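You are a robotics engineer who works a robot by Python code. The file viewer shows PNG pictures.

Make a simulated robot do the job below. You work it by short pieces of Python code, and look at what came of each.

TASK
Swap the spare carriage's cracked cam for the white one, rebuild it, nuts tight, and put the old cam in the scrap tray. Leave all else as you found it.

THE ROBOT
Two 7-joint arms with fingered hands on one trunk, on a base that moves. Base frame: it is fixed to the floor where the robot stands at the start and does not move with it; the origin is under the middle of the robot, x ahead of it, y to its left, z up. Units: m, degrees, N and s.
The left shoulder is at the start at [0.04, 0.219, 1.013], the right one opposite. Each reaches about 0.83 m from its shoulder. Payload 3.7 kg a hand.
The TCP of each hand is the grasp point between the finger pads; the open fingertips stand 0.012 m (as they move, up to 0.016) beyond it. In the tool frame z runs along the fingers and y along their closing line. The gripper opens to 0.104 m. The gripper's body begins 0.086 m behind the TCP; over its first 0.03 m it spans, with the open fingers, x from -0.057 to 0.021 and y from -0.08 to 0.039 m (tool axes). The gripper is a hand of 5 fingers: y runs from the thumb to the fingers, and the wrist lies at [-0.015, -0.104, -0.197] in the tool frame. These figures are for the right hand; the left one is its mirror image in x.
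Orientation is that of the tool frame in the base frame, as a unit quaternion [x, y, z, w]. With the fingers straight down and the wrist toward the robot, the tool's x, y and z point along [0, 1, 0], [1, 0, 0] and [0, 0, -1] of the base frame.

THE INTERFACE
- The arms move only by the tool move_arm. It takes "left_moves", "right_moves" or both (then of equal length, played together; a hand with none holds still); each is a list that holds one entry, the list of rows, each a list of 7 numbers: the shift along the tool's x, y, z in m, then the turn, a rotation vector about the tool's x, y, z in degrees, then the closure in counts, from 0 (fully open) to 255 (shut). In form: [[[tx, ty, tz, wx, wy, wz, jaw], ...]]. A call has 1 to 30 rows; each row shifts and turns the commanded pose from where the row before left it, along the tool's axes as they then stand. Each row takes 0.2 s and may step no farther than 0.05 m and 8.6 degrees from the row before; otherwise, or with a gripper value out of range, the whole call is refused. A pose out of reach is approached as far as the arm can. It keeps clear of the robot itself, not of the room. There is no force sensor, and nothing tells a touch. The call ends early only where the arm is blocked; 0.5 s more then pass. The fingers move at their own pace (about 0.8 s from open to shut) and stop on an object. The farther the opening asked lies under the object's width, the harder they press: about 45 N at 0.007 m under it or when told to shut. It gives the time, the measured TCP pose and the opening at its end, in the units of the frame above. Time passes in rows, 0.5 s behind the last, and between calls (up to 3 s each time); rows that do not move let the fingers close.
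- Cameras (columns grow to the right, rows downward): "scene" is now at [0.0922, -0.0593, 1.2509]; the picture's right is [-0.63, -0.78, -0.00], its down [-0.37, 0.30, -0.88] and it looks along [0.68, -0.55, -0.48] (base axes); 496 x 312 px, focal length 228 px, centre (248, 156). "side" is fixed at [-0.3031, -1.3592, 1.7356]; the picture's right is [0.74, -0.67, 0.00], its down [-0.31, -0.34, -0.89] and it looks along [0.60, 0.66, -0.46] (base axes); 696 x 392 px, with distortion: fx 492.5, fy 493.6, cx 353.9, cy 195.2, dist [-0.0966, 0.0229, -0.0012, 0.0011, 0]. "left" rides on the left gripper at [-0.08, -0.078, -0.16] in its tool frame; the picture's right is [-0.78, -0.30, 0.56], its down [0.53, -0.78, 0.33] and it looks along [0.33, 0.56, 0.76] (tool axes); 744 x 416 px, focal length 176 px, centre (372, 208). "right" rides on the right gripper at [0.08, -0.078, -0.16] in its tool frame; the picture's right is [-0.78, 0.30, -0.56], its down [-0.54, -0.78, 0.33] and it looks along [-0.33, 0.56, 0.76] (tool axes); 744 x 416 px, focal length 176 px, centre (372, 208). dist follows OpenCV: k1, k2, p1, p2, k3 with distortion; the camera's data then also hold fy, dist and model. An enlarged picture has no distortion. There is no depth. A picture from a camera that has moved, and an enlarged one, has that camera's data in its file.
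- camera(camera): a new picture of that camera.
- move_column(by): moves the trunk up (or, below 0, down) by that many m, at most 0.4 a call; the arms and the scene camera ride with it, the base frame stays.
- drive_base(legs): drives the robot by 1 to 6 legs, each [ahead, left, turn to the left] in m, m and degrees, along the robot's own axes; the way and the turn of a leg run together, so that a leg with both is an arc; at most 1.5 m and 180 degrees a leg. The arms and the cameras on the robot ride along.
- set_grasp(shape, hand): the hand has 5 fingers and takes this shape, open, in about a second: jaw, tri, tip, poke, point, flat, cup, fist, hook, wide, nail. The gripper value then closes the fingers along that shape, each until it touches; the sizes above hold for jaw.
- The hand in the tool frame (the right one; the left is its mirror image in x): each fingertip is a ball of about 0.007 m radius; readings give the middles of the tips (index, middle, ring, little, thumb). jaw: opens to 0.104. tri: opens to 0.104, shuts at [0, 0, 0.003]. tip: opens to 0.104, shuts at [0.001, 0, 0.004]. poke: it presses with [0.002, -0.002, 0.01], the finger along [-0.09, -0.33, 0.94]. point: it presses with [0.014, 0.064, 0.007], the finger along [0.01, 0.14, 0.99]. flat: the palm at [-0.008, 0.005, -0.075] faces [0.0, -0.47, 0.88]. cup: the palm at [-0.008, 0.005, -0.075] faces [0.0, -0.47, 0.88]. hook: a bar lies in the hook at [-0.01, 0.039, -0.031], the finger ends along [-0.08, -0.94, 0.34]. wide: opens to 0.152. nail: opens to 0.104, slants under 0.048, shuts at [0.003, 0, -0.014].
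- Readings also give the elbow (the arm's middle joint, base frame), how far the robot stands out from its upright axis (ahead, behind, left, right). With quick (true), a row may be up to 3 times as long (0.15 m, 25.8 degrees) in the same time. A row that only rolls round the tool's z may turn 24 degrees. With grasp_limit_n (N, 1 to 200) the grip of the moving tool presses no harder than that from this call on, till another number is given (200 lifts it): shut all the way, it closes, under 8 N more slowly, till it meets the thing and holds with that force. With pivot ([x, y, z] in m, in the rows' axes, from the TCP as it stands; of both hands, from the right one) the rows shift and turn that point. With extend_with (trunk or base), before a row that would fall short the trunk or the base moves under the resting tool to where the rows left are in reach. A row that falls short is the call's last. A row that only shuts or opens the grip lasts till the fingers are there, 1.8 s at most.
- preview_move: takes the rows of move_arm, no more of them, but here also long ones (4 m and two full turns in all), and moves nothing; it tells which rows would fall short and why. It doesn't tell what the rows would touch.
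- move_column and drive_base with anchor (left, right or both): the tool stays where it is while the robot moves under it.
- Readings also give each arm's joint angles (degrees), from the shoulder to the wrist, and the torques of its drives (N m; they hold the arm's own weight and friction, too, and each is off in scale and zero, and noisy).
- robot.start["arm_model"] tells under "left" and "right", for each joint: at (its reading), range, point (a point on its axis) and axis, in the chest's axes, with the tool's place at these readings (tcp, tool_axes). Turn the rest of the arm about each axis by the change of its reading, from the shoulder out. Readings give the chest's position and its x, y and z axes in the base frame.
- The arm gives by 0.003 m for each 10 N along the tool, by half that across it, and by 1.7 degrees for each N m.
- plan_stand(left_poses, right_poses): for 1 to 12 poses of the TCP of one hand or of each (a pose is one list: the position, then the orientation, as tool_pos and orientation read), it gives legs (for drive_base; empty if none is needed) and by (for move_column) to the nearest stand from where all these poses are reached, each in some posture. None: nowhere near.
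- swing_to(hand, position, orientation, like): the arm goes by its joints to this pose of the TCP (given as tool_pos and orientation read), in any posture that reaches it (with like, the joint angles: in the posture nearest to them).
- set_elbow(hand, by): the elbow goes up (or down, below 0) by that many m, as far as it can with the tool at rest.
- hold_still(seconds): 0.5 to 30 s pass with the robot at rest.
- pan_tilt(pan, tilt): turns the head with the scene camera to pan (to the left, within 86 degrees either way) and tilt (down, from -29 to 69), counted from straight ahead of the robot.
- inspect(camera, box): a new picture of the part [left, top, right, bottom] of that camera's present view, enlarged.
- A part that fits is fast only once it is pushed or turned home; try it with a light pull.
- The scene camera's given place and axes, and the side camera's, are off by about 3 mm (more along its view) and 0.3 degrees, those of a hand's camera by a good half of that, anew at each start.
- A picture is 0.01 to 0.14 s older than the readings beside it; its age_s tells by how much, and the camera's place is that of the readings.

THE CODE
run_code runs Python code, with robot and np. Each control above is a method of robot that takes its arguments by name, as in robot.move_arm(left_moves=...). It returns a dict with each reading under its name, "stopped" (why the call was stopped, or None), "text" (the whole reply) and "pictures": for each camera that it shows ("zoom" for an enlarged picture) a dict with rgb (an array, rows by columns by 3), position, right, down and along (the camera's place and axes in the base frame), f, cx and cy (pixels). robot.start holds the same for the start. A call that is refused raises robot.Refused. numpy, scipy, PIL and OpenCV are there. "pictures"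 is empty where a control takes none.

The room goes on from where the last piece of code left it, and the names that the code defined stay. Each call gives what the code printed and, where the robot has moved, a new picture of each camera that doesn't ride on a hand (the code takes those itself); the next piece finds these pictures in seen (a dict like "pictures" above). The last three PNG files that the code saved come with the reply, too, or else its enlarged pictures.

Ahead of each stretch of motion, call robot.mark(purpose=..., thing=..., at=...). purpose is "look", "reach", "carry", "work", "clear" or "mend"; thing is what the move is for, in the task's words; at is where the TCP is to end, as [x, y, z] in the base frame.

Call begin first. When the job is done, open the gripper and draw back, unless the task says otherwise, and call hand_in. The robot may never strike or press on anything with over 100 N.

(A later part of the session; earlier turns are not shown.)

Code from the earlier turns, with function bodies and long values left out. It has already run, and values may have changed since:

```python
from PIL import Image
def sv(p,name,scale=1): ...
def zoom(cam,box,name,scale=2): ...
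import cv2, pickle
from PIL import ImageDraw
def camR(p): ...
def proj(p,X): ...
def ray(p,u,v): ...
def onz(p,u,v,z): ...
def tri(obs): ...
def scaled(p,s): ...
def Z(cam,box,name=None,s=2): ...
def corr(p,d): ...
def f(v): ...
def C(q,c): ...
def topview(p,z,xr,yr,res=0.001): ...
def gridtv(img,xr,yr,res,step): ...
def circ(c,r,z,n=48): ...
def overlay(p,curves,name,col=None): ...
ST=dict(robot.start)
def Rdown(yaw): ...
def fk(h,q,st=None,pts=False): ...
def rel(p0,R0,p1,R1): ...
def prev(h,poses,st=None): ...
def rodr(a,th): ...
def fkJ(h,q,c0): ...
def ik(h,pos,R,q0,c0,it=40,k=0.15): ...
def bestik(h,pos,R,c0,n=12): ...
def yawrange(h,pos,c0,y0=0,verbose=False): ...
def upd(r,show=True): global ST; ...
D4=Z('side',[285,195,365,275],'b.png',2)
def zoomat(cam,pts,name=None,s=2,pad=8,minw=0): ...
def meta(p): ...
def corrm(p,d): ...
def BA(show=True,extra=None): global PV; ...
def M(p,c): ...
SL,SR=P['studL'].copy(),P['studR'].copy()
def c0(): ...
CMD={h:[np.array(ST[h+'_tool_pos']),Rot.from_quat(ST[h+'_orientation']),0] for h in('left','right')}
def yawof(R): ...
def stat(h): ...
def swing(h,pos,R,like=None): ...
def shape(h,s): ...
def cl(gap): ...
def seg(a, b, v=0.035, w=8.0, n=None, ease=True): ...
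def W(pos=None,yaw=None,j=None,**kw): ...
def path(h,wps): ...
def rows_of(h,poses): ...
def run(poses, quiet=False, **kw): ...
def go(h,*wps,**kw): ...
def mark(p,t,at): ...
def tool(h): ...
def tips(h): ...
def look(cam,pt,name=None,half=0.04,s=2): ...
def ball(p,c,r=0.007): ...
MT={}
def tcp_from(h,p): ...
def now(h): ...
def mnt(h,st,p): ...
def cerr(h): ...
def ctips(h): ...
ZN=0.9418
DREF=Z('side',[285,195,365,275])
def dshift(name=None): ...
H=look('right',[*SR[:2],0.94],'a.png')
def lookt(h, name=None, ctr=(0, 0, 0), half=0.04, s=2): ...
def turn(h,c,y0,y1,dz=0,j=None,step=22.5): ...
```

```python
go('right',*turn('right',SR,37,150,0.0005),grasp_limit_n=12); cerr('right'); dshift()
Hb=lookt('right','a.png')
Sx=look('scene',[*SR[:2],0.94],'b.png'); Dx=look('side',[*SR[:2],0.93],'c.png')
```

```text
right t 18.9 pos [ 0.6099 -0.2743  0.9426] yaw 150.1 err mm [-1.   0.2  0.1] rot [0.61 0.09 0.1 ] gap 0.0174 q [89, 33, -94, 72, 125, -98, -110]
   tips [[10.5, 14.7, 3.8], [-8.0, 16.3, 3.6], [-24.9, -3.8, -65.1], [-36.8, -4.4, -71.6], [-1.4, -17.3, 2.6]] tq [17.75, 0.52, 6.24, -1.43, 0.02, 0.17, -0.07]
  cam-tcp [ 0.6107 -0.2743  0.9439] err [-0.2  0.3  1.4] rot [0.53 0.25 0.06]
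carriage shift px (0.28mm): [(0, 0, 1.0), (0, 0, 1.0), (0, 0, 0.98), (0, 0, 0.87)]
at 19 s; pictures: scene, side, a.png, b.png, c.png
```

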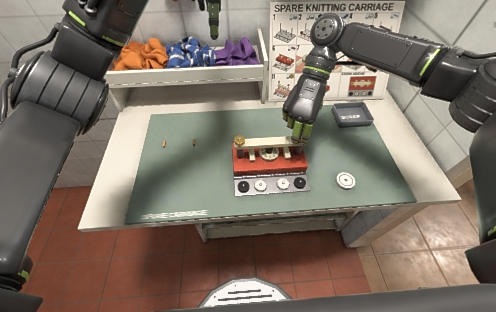

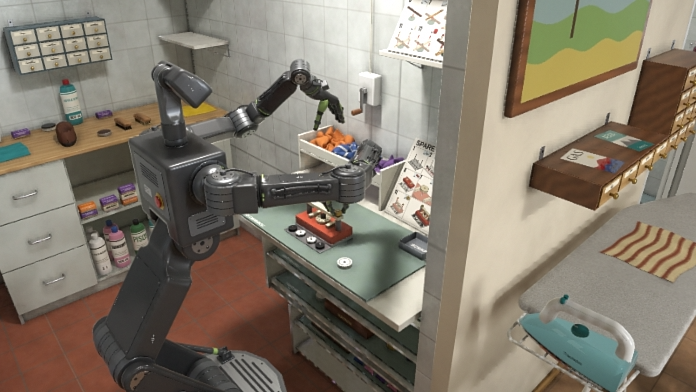

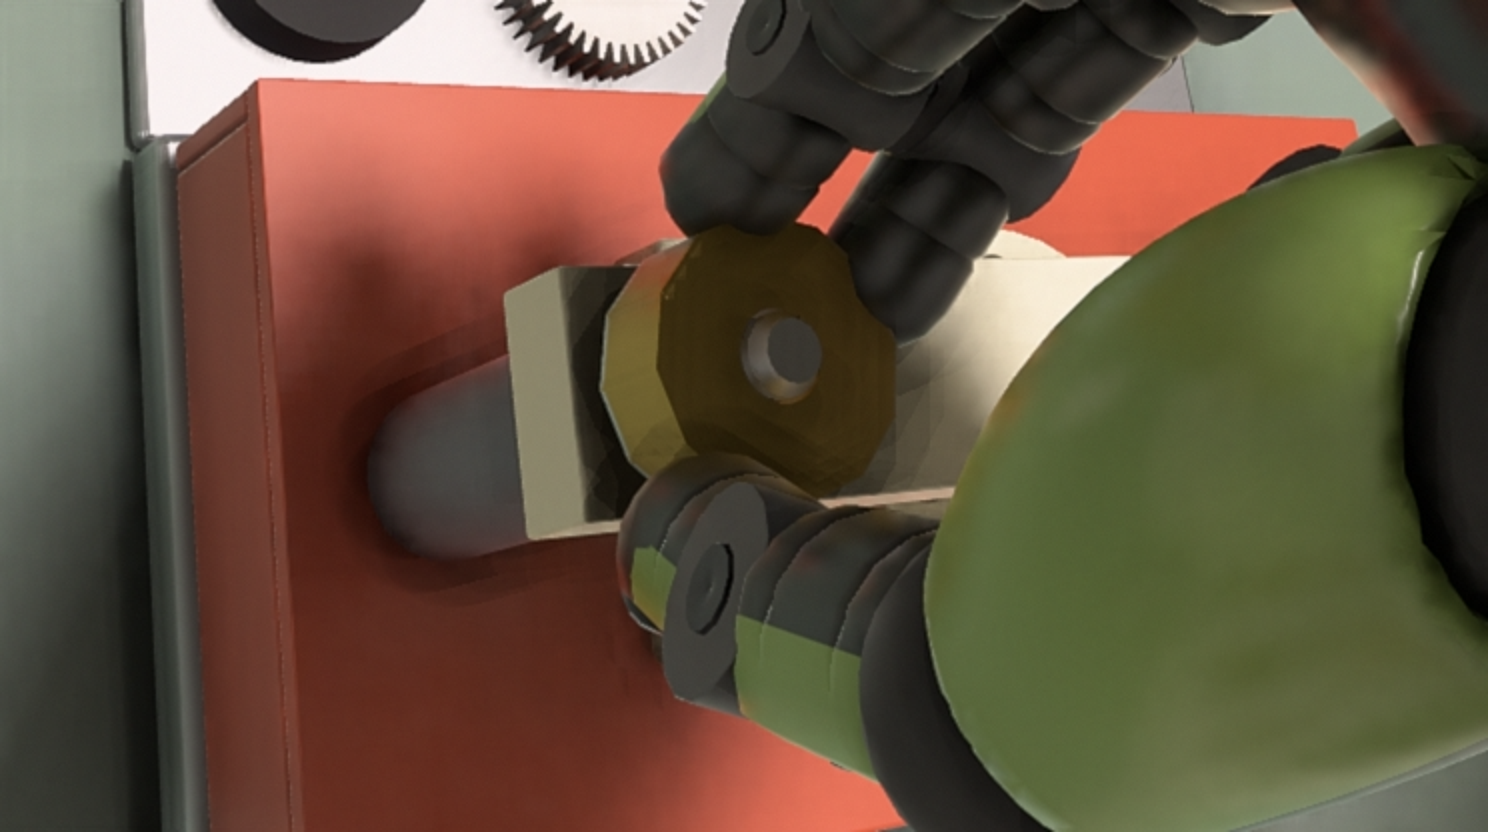

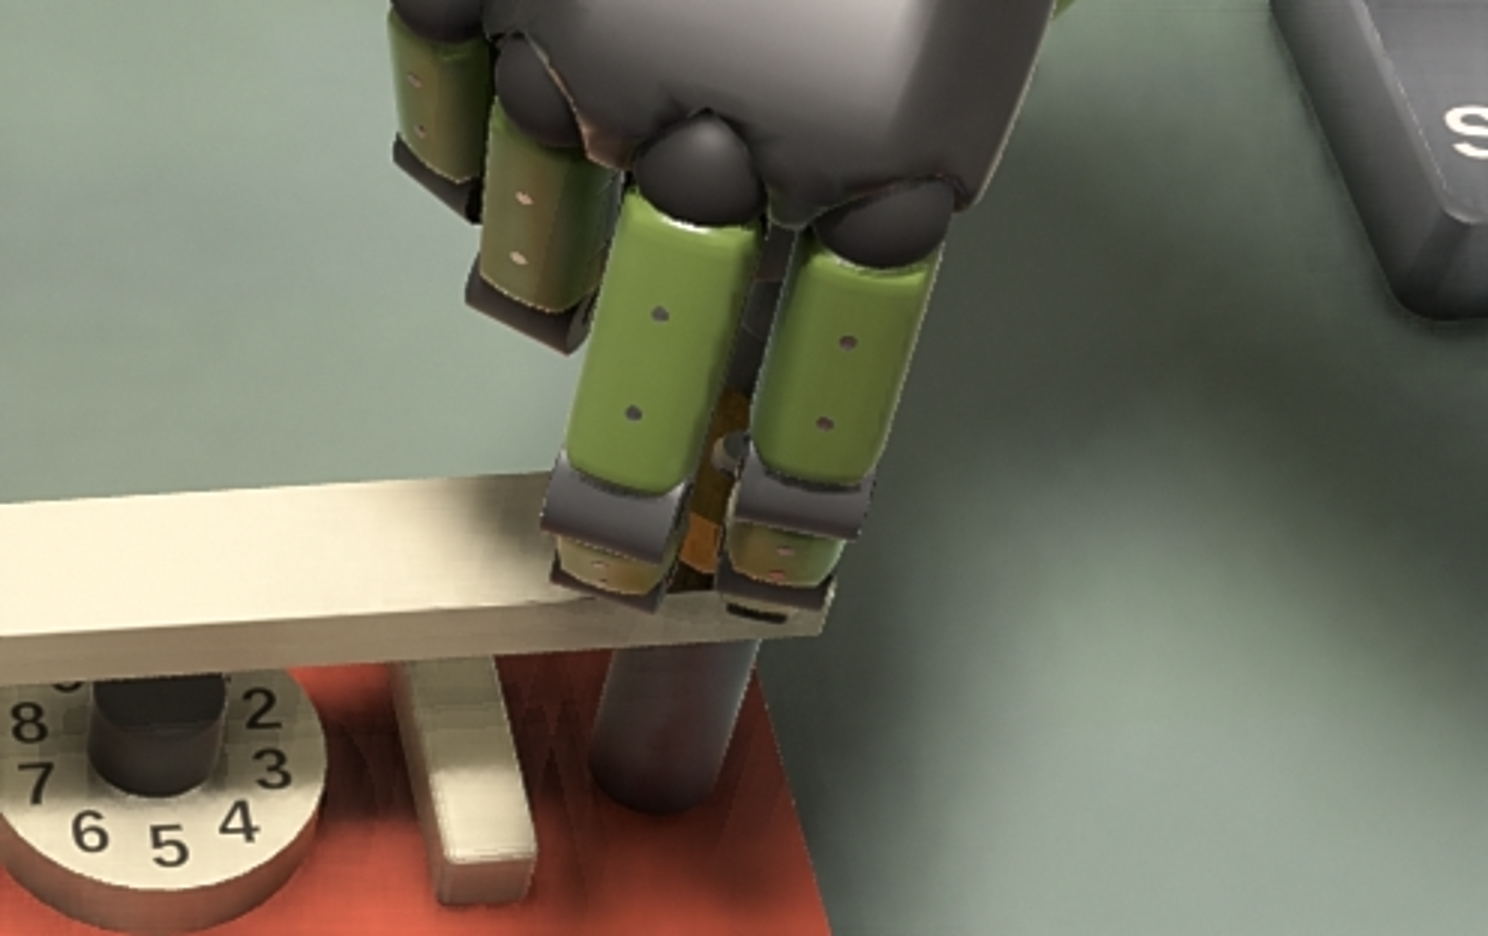

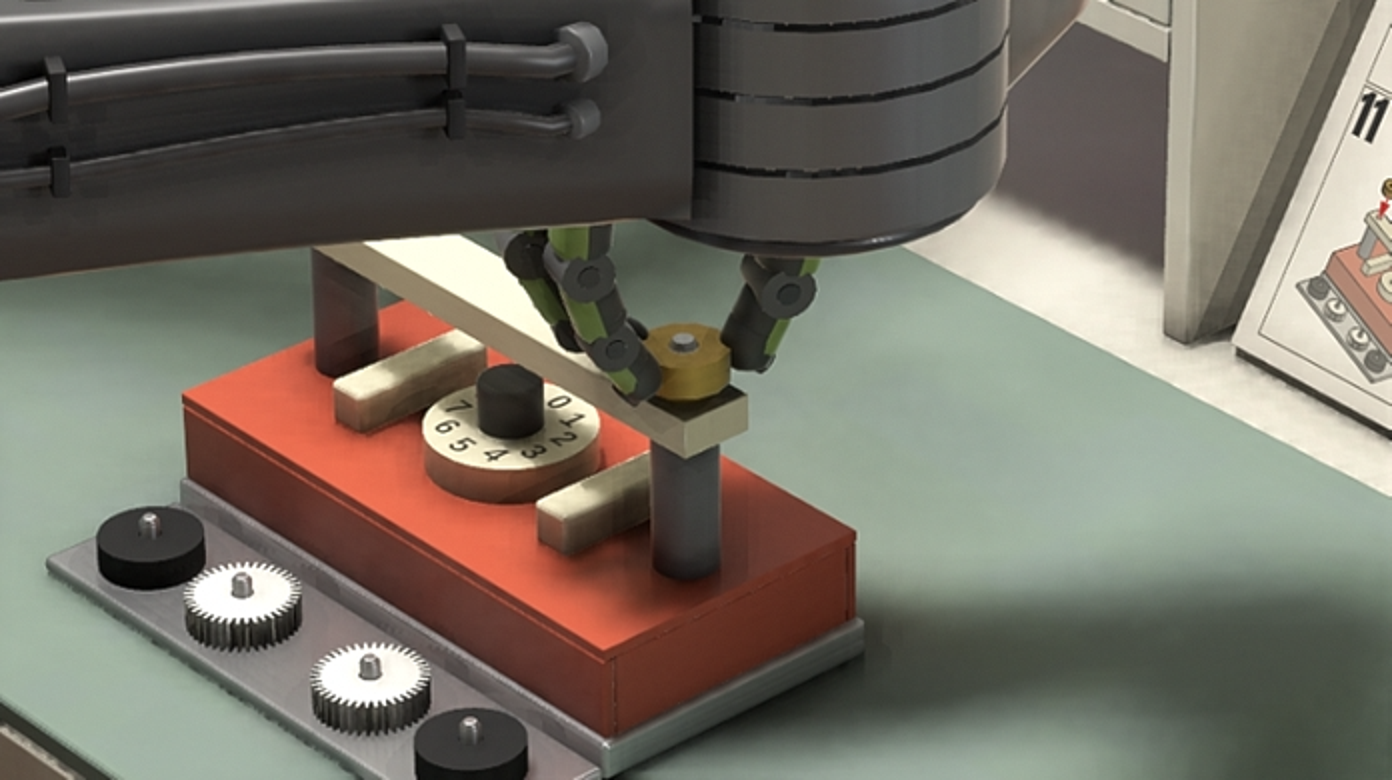

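```python
go('right',W(d=[0,0,0.003],n=2)); cerr('right'); dshift()
Hb=lookt('right','a.png')
Dx2=look('side',[*SR[:2],0.93],'c.png')
```

```text
right t 19.6 pos [ 0.61   -0.2739  0.9431] yaw 150.2 err mm [-0.9  0.6 -2.4] rot [0.5  0.29 0.16] gap 0.0166 q [89, 33, -94, 71, 125, -99, -110]
   tips [[10.5, 14.7, 3.8], [-8.0, 16.3, 3.6], [-24.9, -3.8, -65.1], [-36.8, -4.4, -71.6], [0.4, -16.3, 3.0]] tq [19.71, -0.51, 7.78, -0.88, 0.53, 0.4, -0.06]
  cam-tcp [ 0.6108 -0.2732  0.9441] err [-0.1  1.3 -1.4] rot [0.38 0.43 0.19]
carriage shift px (0.28mm): [(0, 0, 1.0), (0, 0, 1.0), (0, 0, 0.98), (0, 0, 0.87)]
at 20 s; pictures: scene, side, a.png, c.png
```

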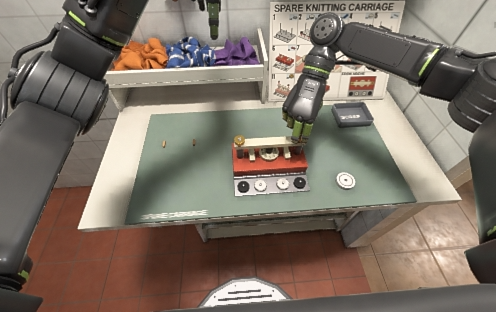

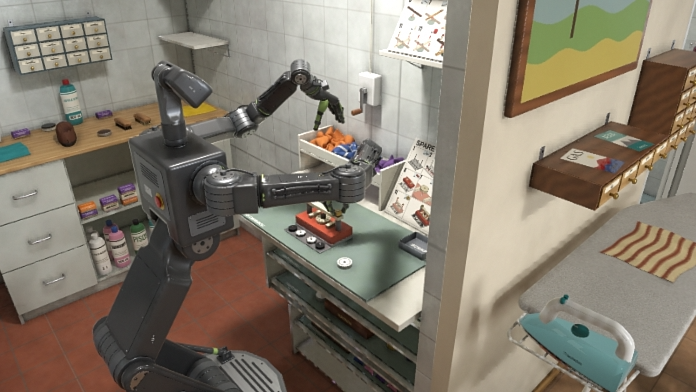

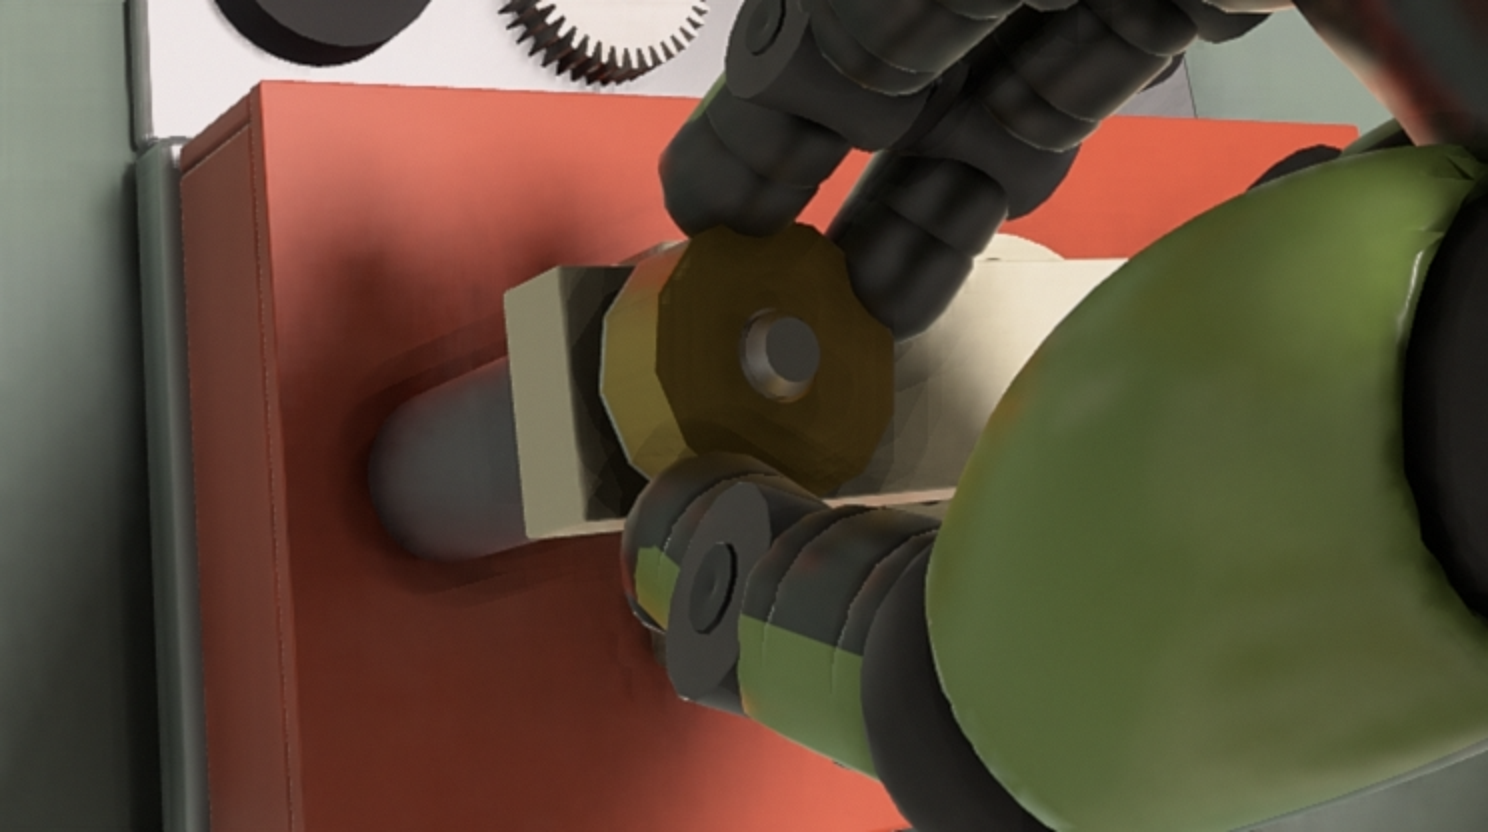

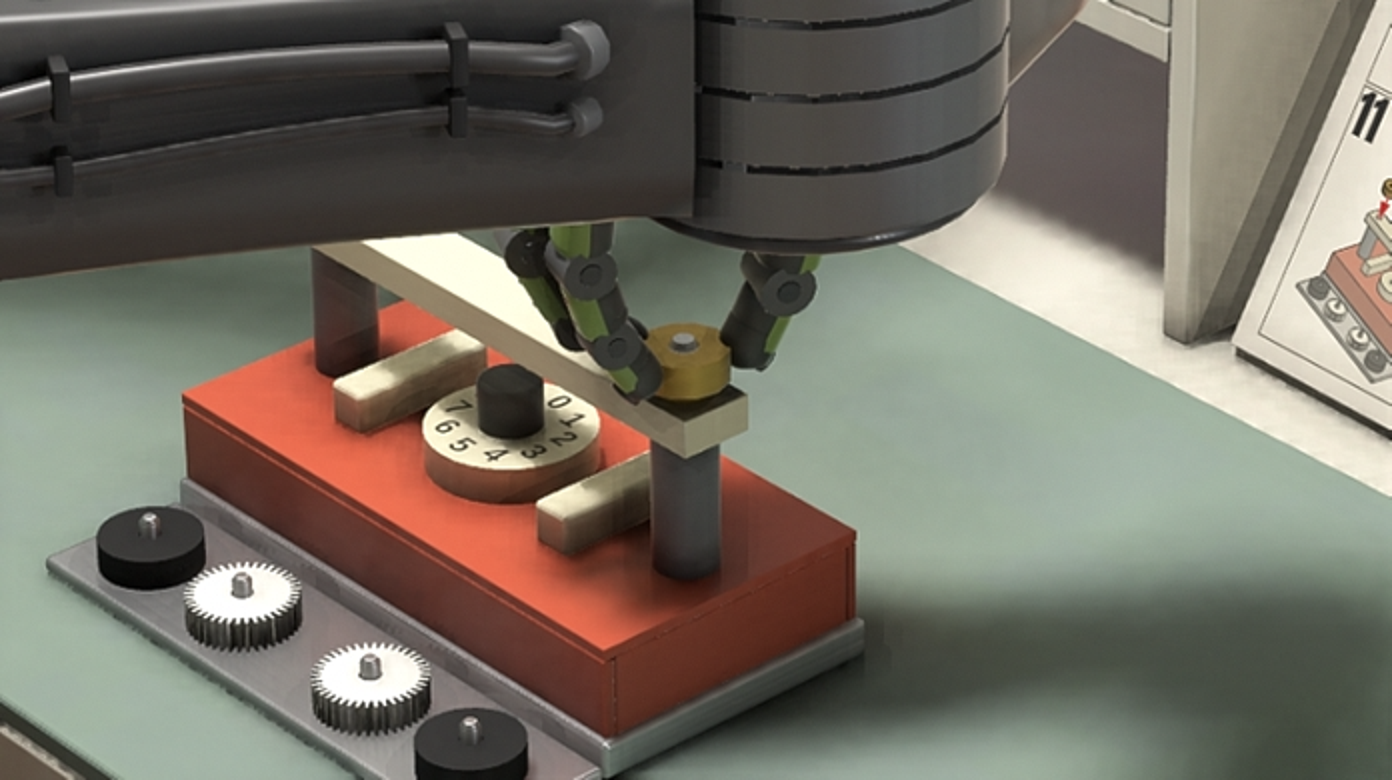

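```python
def stroke(h,c,y0,y1,z,dz,force=12,gap=0.042,back=True,jrows=1):
    # let go, roll back to y0, grip, turn to y1
    wps=[]
    if back:
        wps+=[W(j=cl(gap),n=1)]
        cur=yawof(CMD[h][1]); cur=y1+((cur-y1+180)%360-180); n=int(np.ceil(abs(y0-cur)/22.6))
        z0=CMD[h][0][2]
        wps+=[W([c[0],c[1],z0+(z-z0)*(i+1)/n],yaw=cur+(y0-cur)*(i+1)/n,n=1) for i in range(n)]
        wps+=[W(j=255,n=1)]
    n=int(np.ceil(abs(y1-y0)/22.6))
    wps+=[W([c[0],c[1],z+dz*(i+1)/n],yaw=y0+(y1-y0)*(i+1)/n,n=1) for i in range(n)]
    return go(h,*wps,grasp_limit_n=force)
NUTIM=[]
def nutcmp(name,u=823,v=175):
    q=Z('side',[285,195,365,275]); NUTIM.append(q['rgb'][v-70:v+80,u-70:u+70])
    ims=[D4['rgb'][v-70:v+80,u-70:u+70]]+NUTIM[-3:]
    im=Image.fromarray(np.hstack(ims)); im=im.resize((im.width*3,im.height*3),Image.BICUBIC); d=ImageDraw.Draw(im)
    for y in(108,300): d.line([(0,y),(im.width,y)],fill=(255,0,0))
    im.save(name)
nutcmp('c.png')
stroke('right',SR,-30,150,ZN+0.0005,0.0025); cerr('right'); dshift(); nutcmp('c.png'); Hb=lookt('right','a.png')
```

```text
right t 26.5 pos [ 0.6089 -0.2733  0.9435] yaw 150.1 err mm [-2.   1.2 -1.3] rot [ 0.57 -0.07  0.1 ] gap 0.0145 q [87, 33, -92, 72, 124, -98, -110]
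   tips [[11.0, 13.7, 4.8], [-8.3, 14.6, 4.5], [-26.0, -4.1, -65.9], [-36.8, -4.4, -71.6], [0.4, -16.3, 3.0]] tq [17.15, 0.29, 6.17, -1.47, -0.2, 0.54, -0.1]
  cam-tcp [ 0.6111 -0.2742  0.9434] err [ 0.2  0.3 -1.4] rot [ 0.49 -0.09  0.21]
carriage shift px (0.28mm): [(0, 0, 1.0), (0, 0, 0.99), (0, 0, 0.97), (0, 0, 0.86)]
at 27 s; pictures: scene, side, c.png, a.png
```

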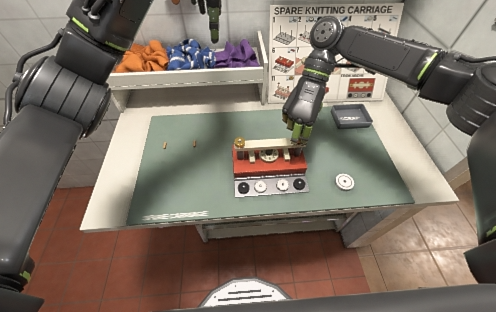

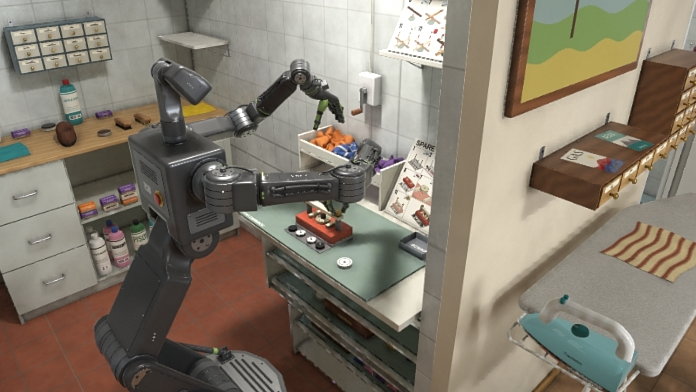

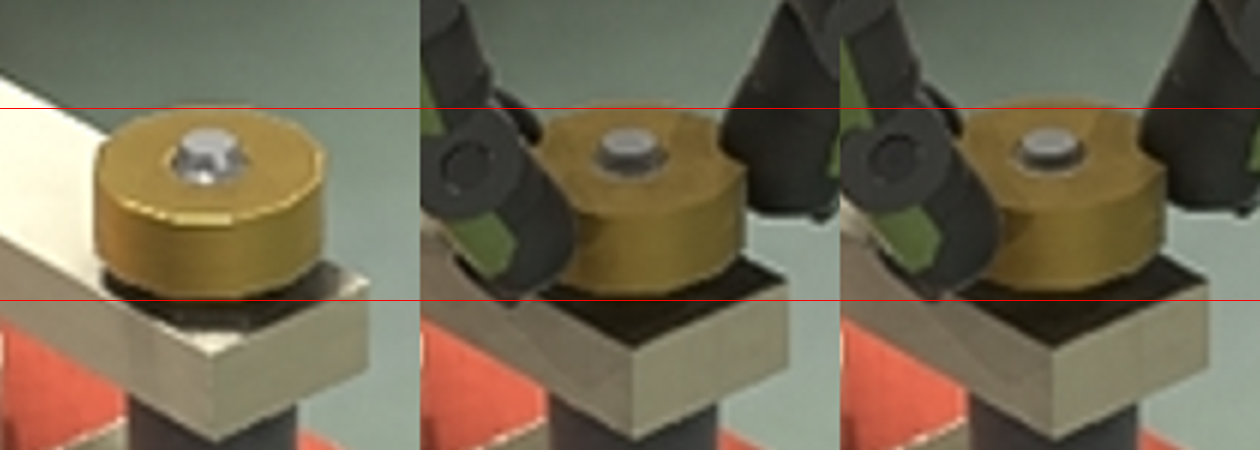

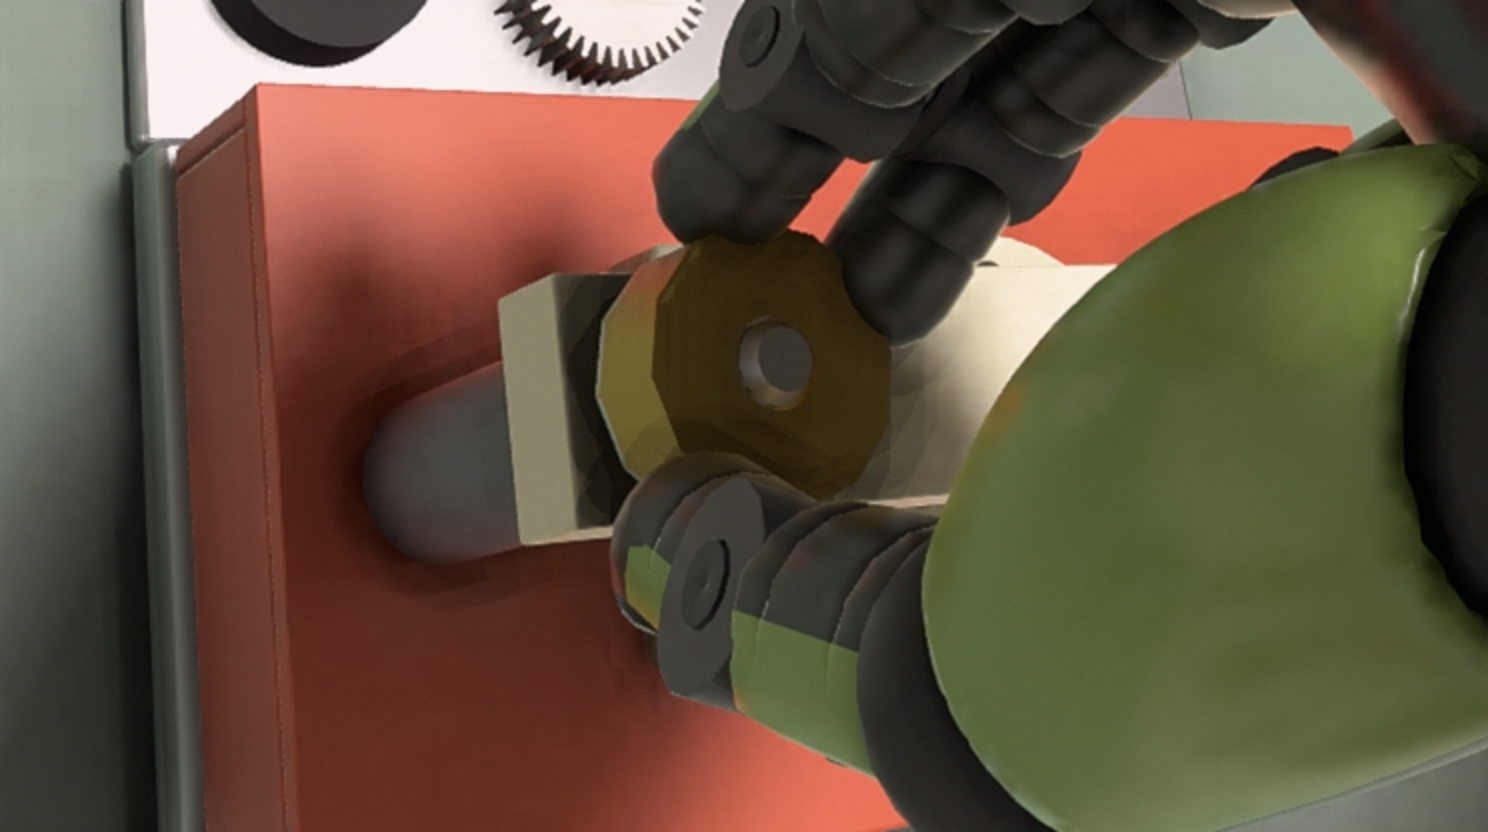

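```python
def goldrow(rgb,u=823,v=175):
    a=rgb[v-70:v+60,u-6:u+7].astype(float).mean(1); g=(a[:,0]-a[:,2])/(a.sum(1)+60)
    gold=(a[:,0]-a[:,2])>0.55*np.median((a[:,0]-a[:,2])[85:95]) if False else None
    d=a[:,0]-a[:,2]; sat=d/(a[:,0]+15)
    idx=np.where((sat>0.42)&(d>25))[0]; i=idx.max(); hi=d[i-5:i-1].mean(); lo=d[i+3:i+6].min(); th=(hi+lo)/2
    k=i-4
    while d[k+1]>th:k+=1
    return v-70+k+(d[k]-th)/(d[k]-d[k+1])
G0=goldrow(D4['rgb'])
def rise(): return (G0-goldrow(Z('side',[285,195,365,275])['rgb']))/2.95
last=rise(); print(G0,last,ST['chest position'])
for k in range(3):
    stroke('right',SR,-30,150,ZN+last/1000,0.0028); now_=rise(); print('RISE',k,now_,ST['chest position'])
    jump=now_-last; last=now_
    if jump>1.1: break
dshift(); nutcmp('c.png'); Hb=lookt('right','a.png')
```

```text
205.73272357723576 1.1869158434424727 [0.1509, -0.1091, 1.1815]
right t 33.3 pos [ 0.61  -0.275  0.946] yaw 149.9 err mm [-0.9 -0.5  0.2] rot [ 0.36  0.07 -0.1 ] gap 0.017 q [90, 33, -97, 72, 127, -97, -111]
   tips [[8.8, 14.8, 5.0], [-10.5, 15.8, 4.4], [-24.5, -4.9, -64.8], [-36.4, -5.8, -70.0], [0.3, -17.0, 1.6]] tq [17.5, -0.09, 6.2, -1.48, 0.11, 0.17, -0.09]
RISE 0 1.6495750184774505 [0.1518, -0.1098, 1.176]
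right t 40.1 pos [ 0.6093 -0.2743  0.9464] yaw 149.7 err mm [-1.6  0.2  0.2] rot [ 0.2   0.11 -0.25] gap 0.0165 q [88, 33, -92, 72, 124, -99, -109]
   tips [[10.0, 13.6, 3.9], [-10.2, 14.1, 4.1], [-24.5, -4.9, -64.8], [-36.9, -5.8, -71.6], [0.6, -18.0, 2.7]] tq [17.61, 0.17, 5.98, -0.92, 0.25, 0.01, -0.04]
RISE 1 2.3143798464178738 [0.1511, -0.1089, 1.1783]
right t 46.7 pos [ 0.6093 -0.2769  0.9451] yaw 150.0 err mm [-1.6 -2.4 -1.8] rot [0.2  0.11 0.  ] gap 0.0178 q [90, 33, -96, 72, 127, -98, -110]
   tips [[9.3, 15.1, 3.7], [-9.2, 16.0, 5.2], [-25.5, -5.3, -65.4], [-36.9, -5.8, -71.6], [0.3, -18.6, 2.6]] tq [19.28, -0.37, 7.56, -1.29, 0.55, 0.35, -0.02]
RISE 2 2.9485251217459822 [0.151, -0.1101, 1.1731]
carriage shift px (0.28mm): [(1, 0, 0.99), (1, 0, 0.99), (2, 0, 0.97), (2, 0, 0.85)]
at 47 s; pictures: scene, side, c.png, a.png
```

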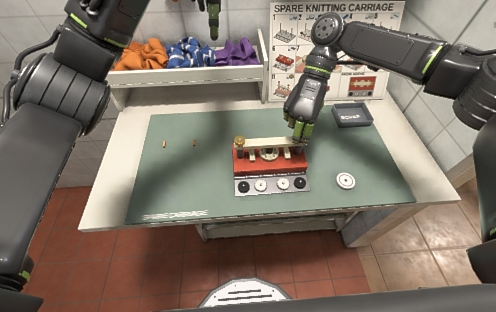

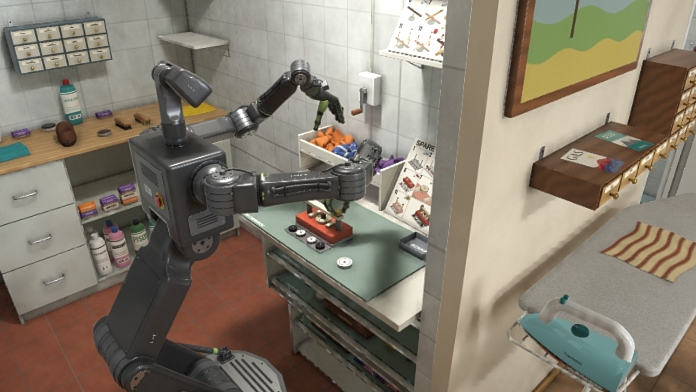

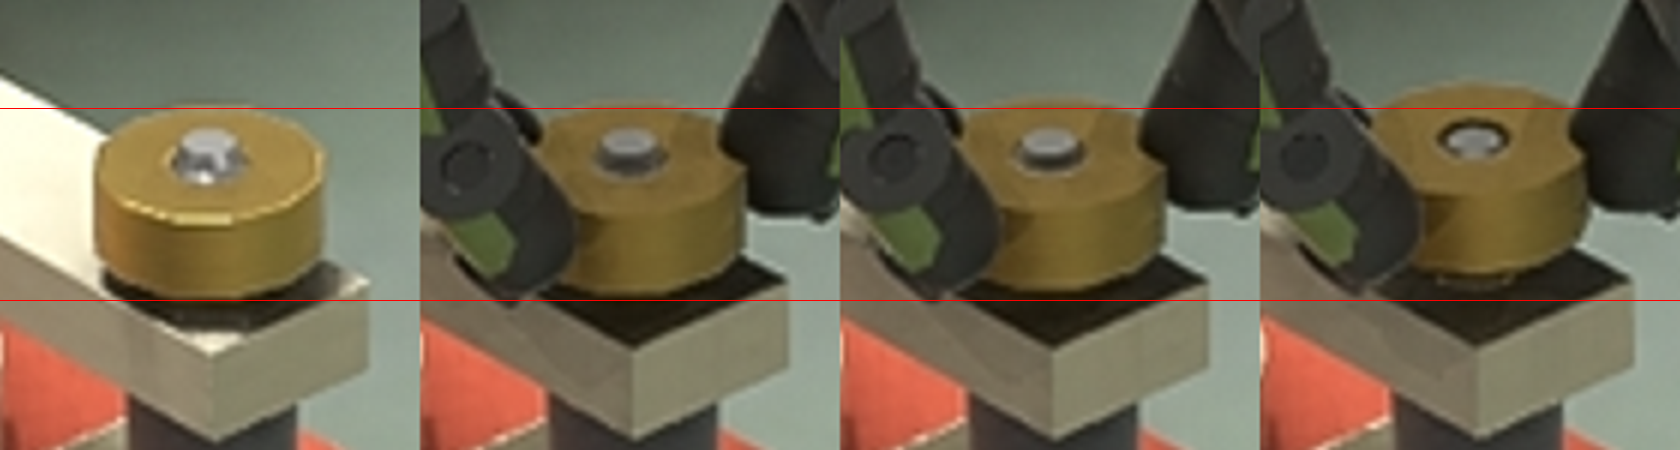

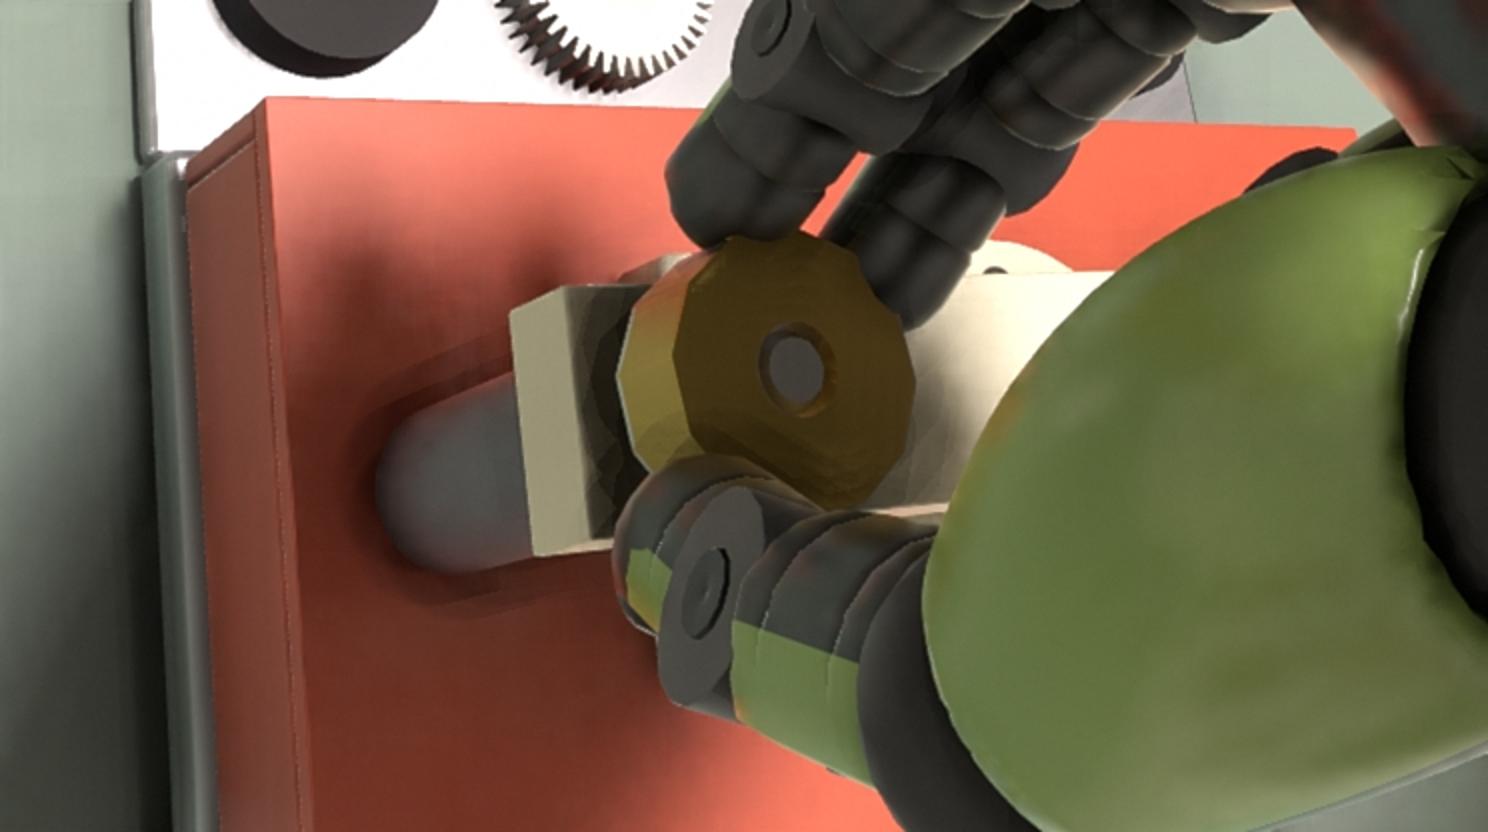

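```python
SRn=SR+np.array([0.0005,-0.0003,0])
for k in range(3):
    stroke('right',SRn,-30,150,ZN+last/1000,0.0026,force=10); now_=rise(); print('RISE',k,now_); dshift()
    jump=now_-last; last=now_
    if jump>1.1 or jump<0.3: break
nutcmp('c.png'); Hb=lookt('right','a.png')
```

```text
right t 53.9 pos [ 0.61   -0.2754  0.9456] yaw 149.7 err mm [-1.4 -0.6 -1.7] rot [ 0.04  0.16 -0.25] gap 0.0185 q [89, 33, -94, 72, 125, -98, -109]
   tips [[9.3, 16.4, 3.9], [-8.6, 15.2, 3.6], [-25.2, -4.5, -65.3], [-37.4, -6.3, -70.2], [-0.9, -17.7, 3.0]] tq [17.35, 0.35, 6.43, -1.39, 0.27, -0.1, -0.07]
RISE 0 3.6341107806922786
carriage shift px (0.28mm): [(1, 0, 0.99), (2, 0, 0.99), (2, 0, 0.97), (2, 0, 0.86)]
right t 60.5 pos [ 0.6102 -0.2752  0.9461] yaw 149.7 err mm [-1.2 -0.4 -1.9] rot [ 0.21 -0.14 -0.25] gap 0.0175 q [89, 33, -94, 72, 125, -98, -109]
   tips [[9.3, 14.6, 3.4], [-8.6, 15.2, 3.6], [-25.2, -4.5, -65.3], [-37.4, -6.3, -70.2], [-0.3, -17.3, 3.2]] tq [17.45, 0.7, 6.63, -1.4, 0.2, -0.19, -0.09]
RISE 1 3.8227211439674975
carriage shift px (0.28mm): [(1, 0, 0.99), (2, 0, 0.99), (2, 0, 0.97), (2, 0, 0.86)]
at 61 s; pictures: scene, side, c.png, a.png
```

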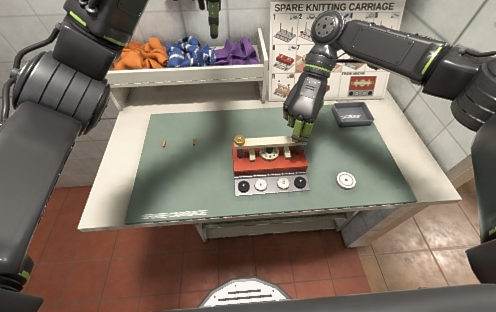

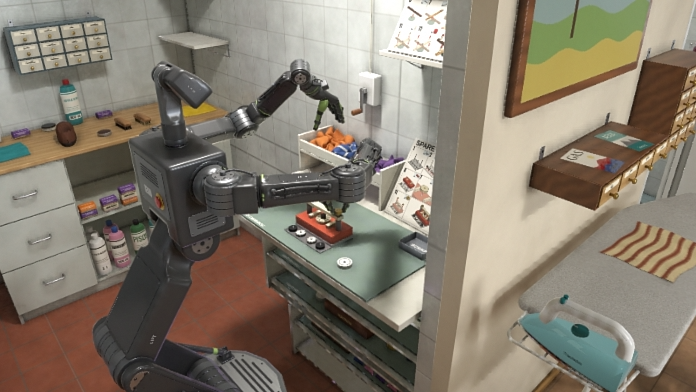

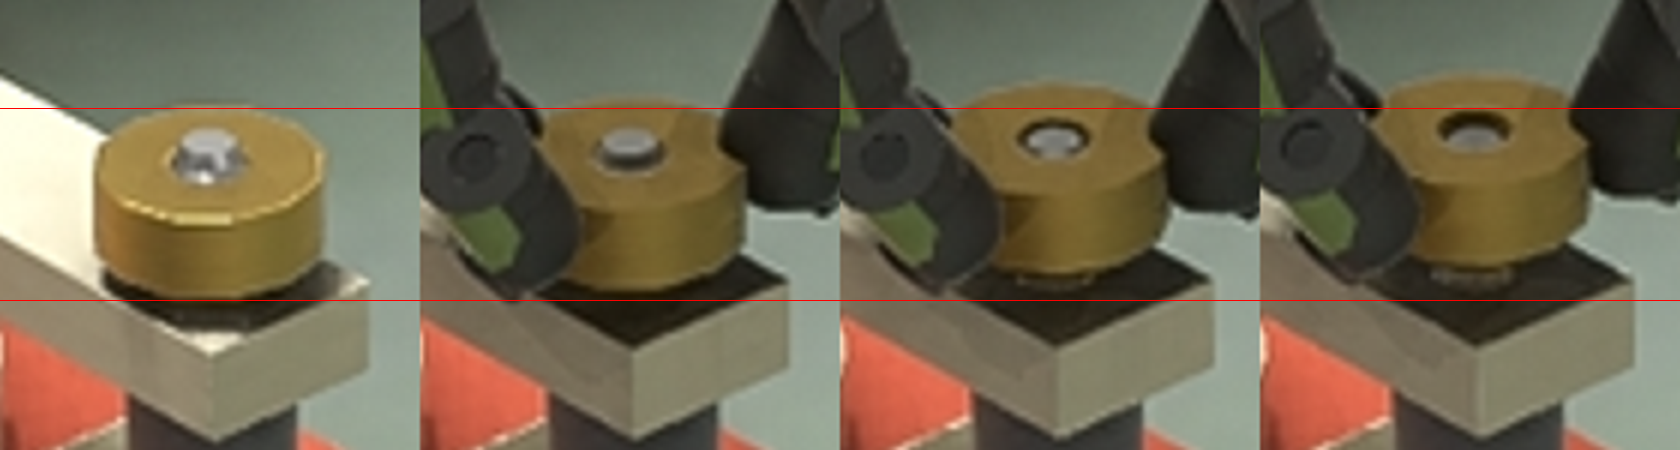

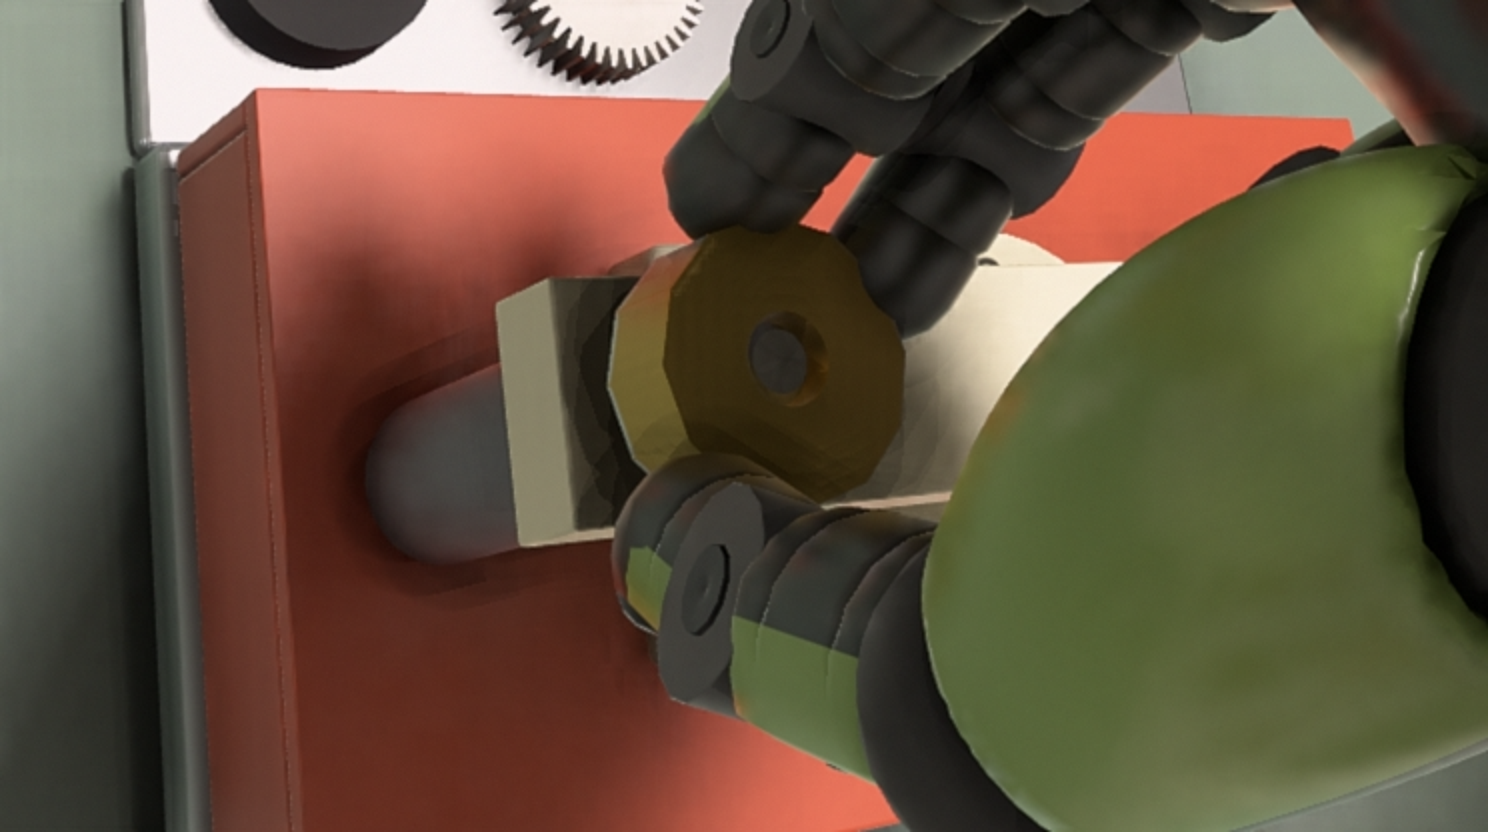

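```python
go('right',W(d=[0,0,0.002],n=2)); print(rise()); dshift(); nutcmp('c.png'); Hb=lookt('right','a.png')
```

```text
right t 61.4 pos [ 0.6104 -0.2737  0.9457] yaw 149.7 err mm [-1.   1.1 -4.3] rot [ 0.26  0.02 -0.25] gap 0.0174 q [89, 33, -94, 72, 125, -99, -109]
   tips [[9.3, 14.6, 3.4], [-8.6, 15.2, 3.6], [-25.2, -4.5, -65.3], [-37.4, -6.3, -70.2], [0.3, -18.5, 3.1]] tq [19.4, 0.58, 7.41, -0.41, 0.8, -0.24, 0.06]
3.797797558649141
carriage shift px (0.28mm): [(1, 0, 0.99), (2, 0, 0.99), (2, 0, 0.97), (2, 0, 0.86)]
at 61 s; pictures: scene, side, c.png, a.png
```

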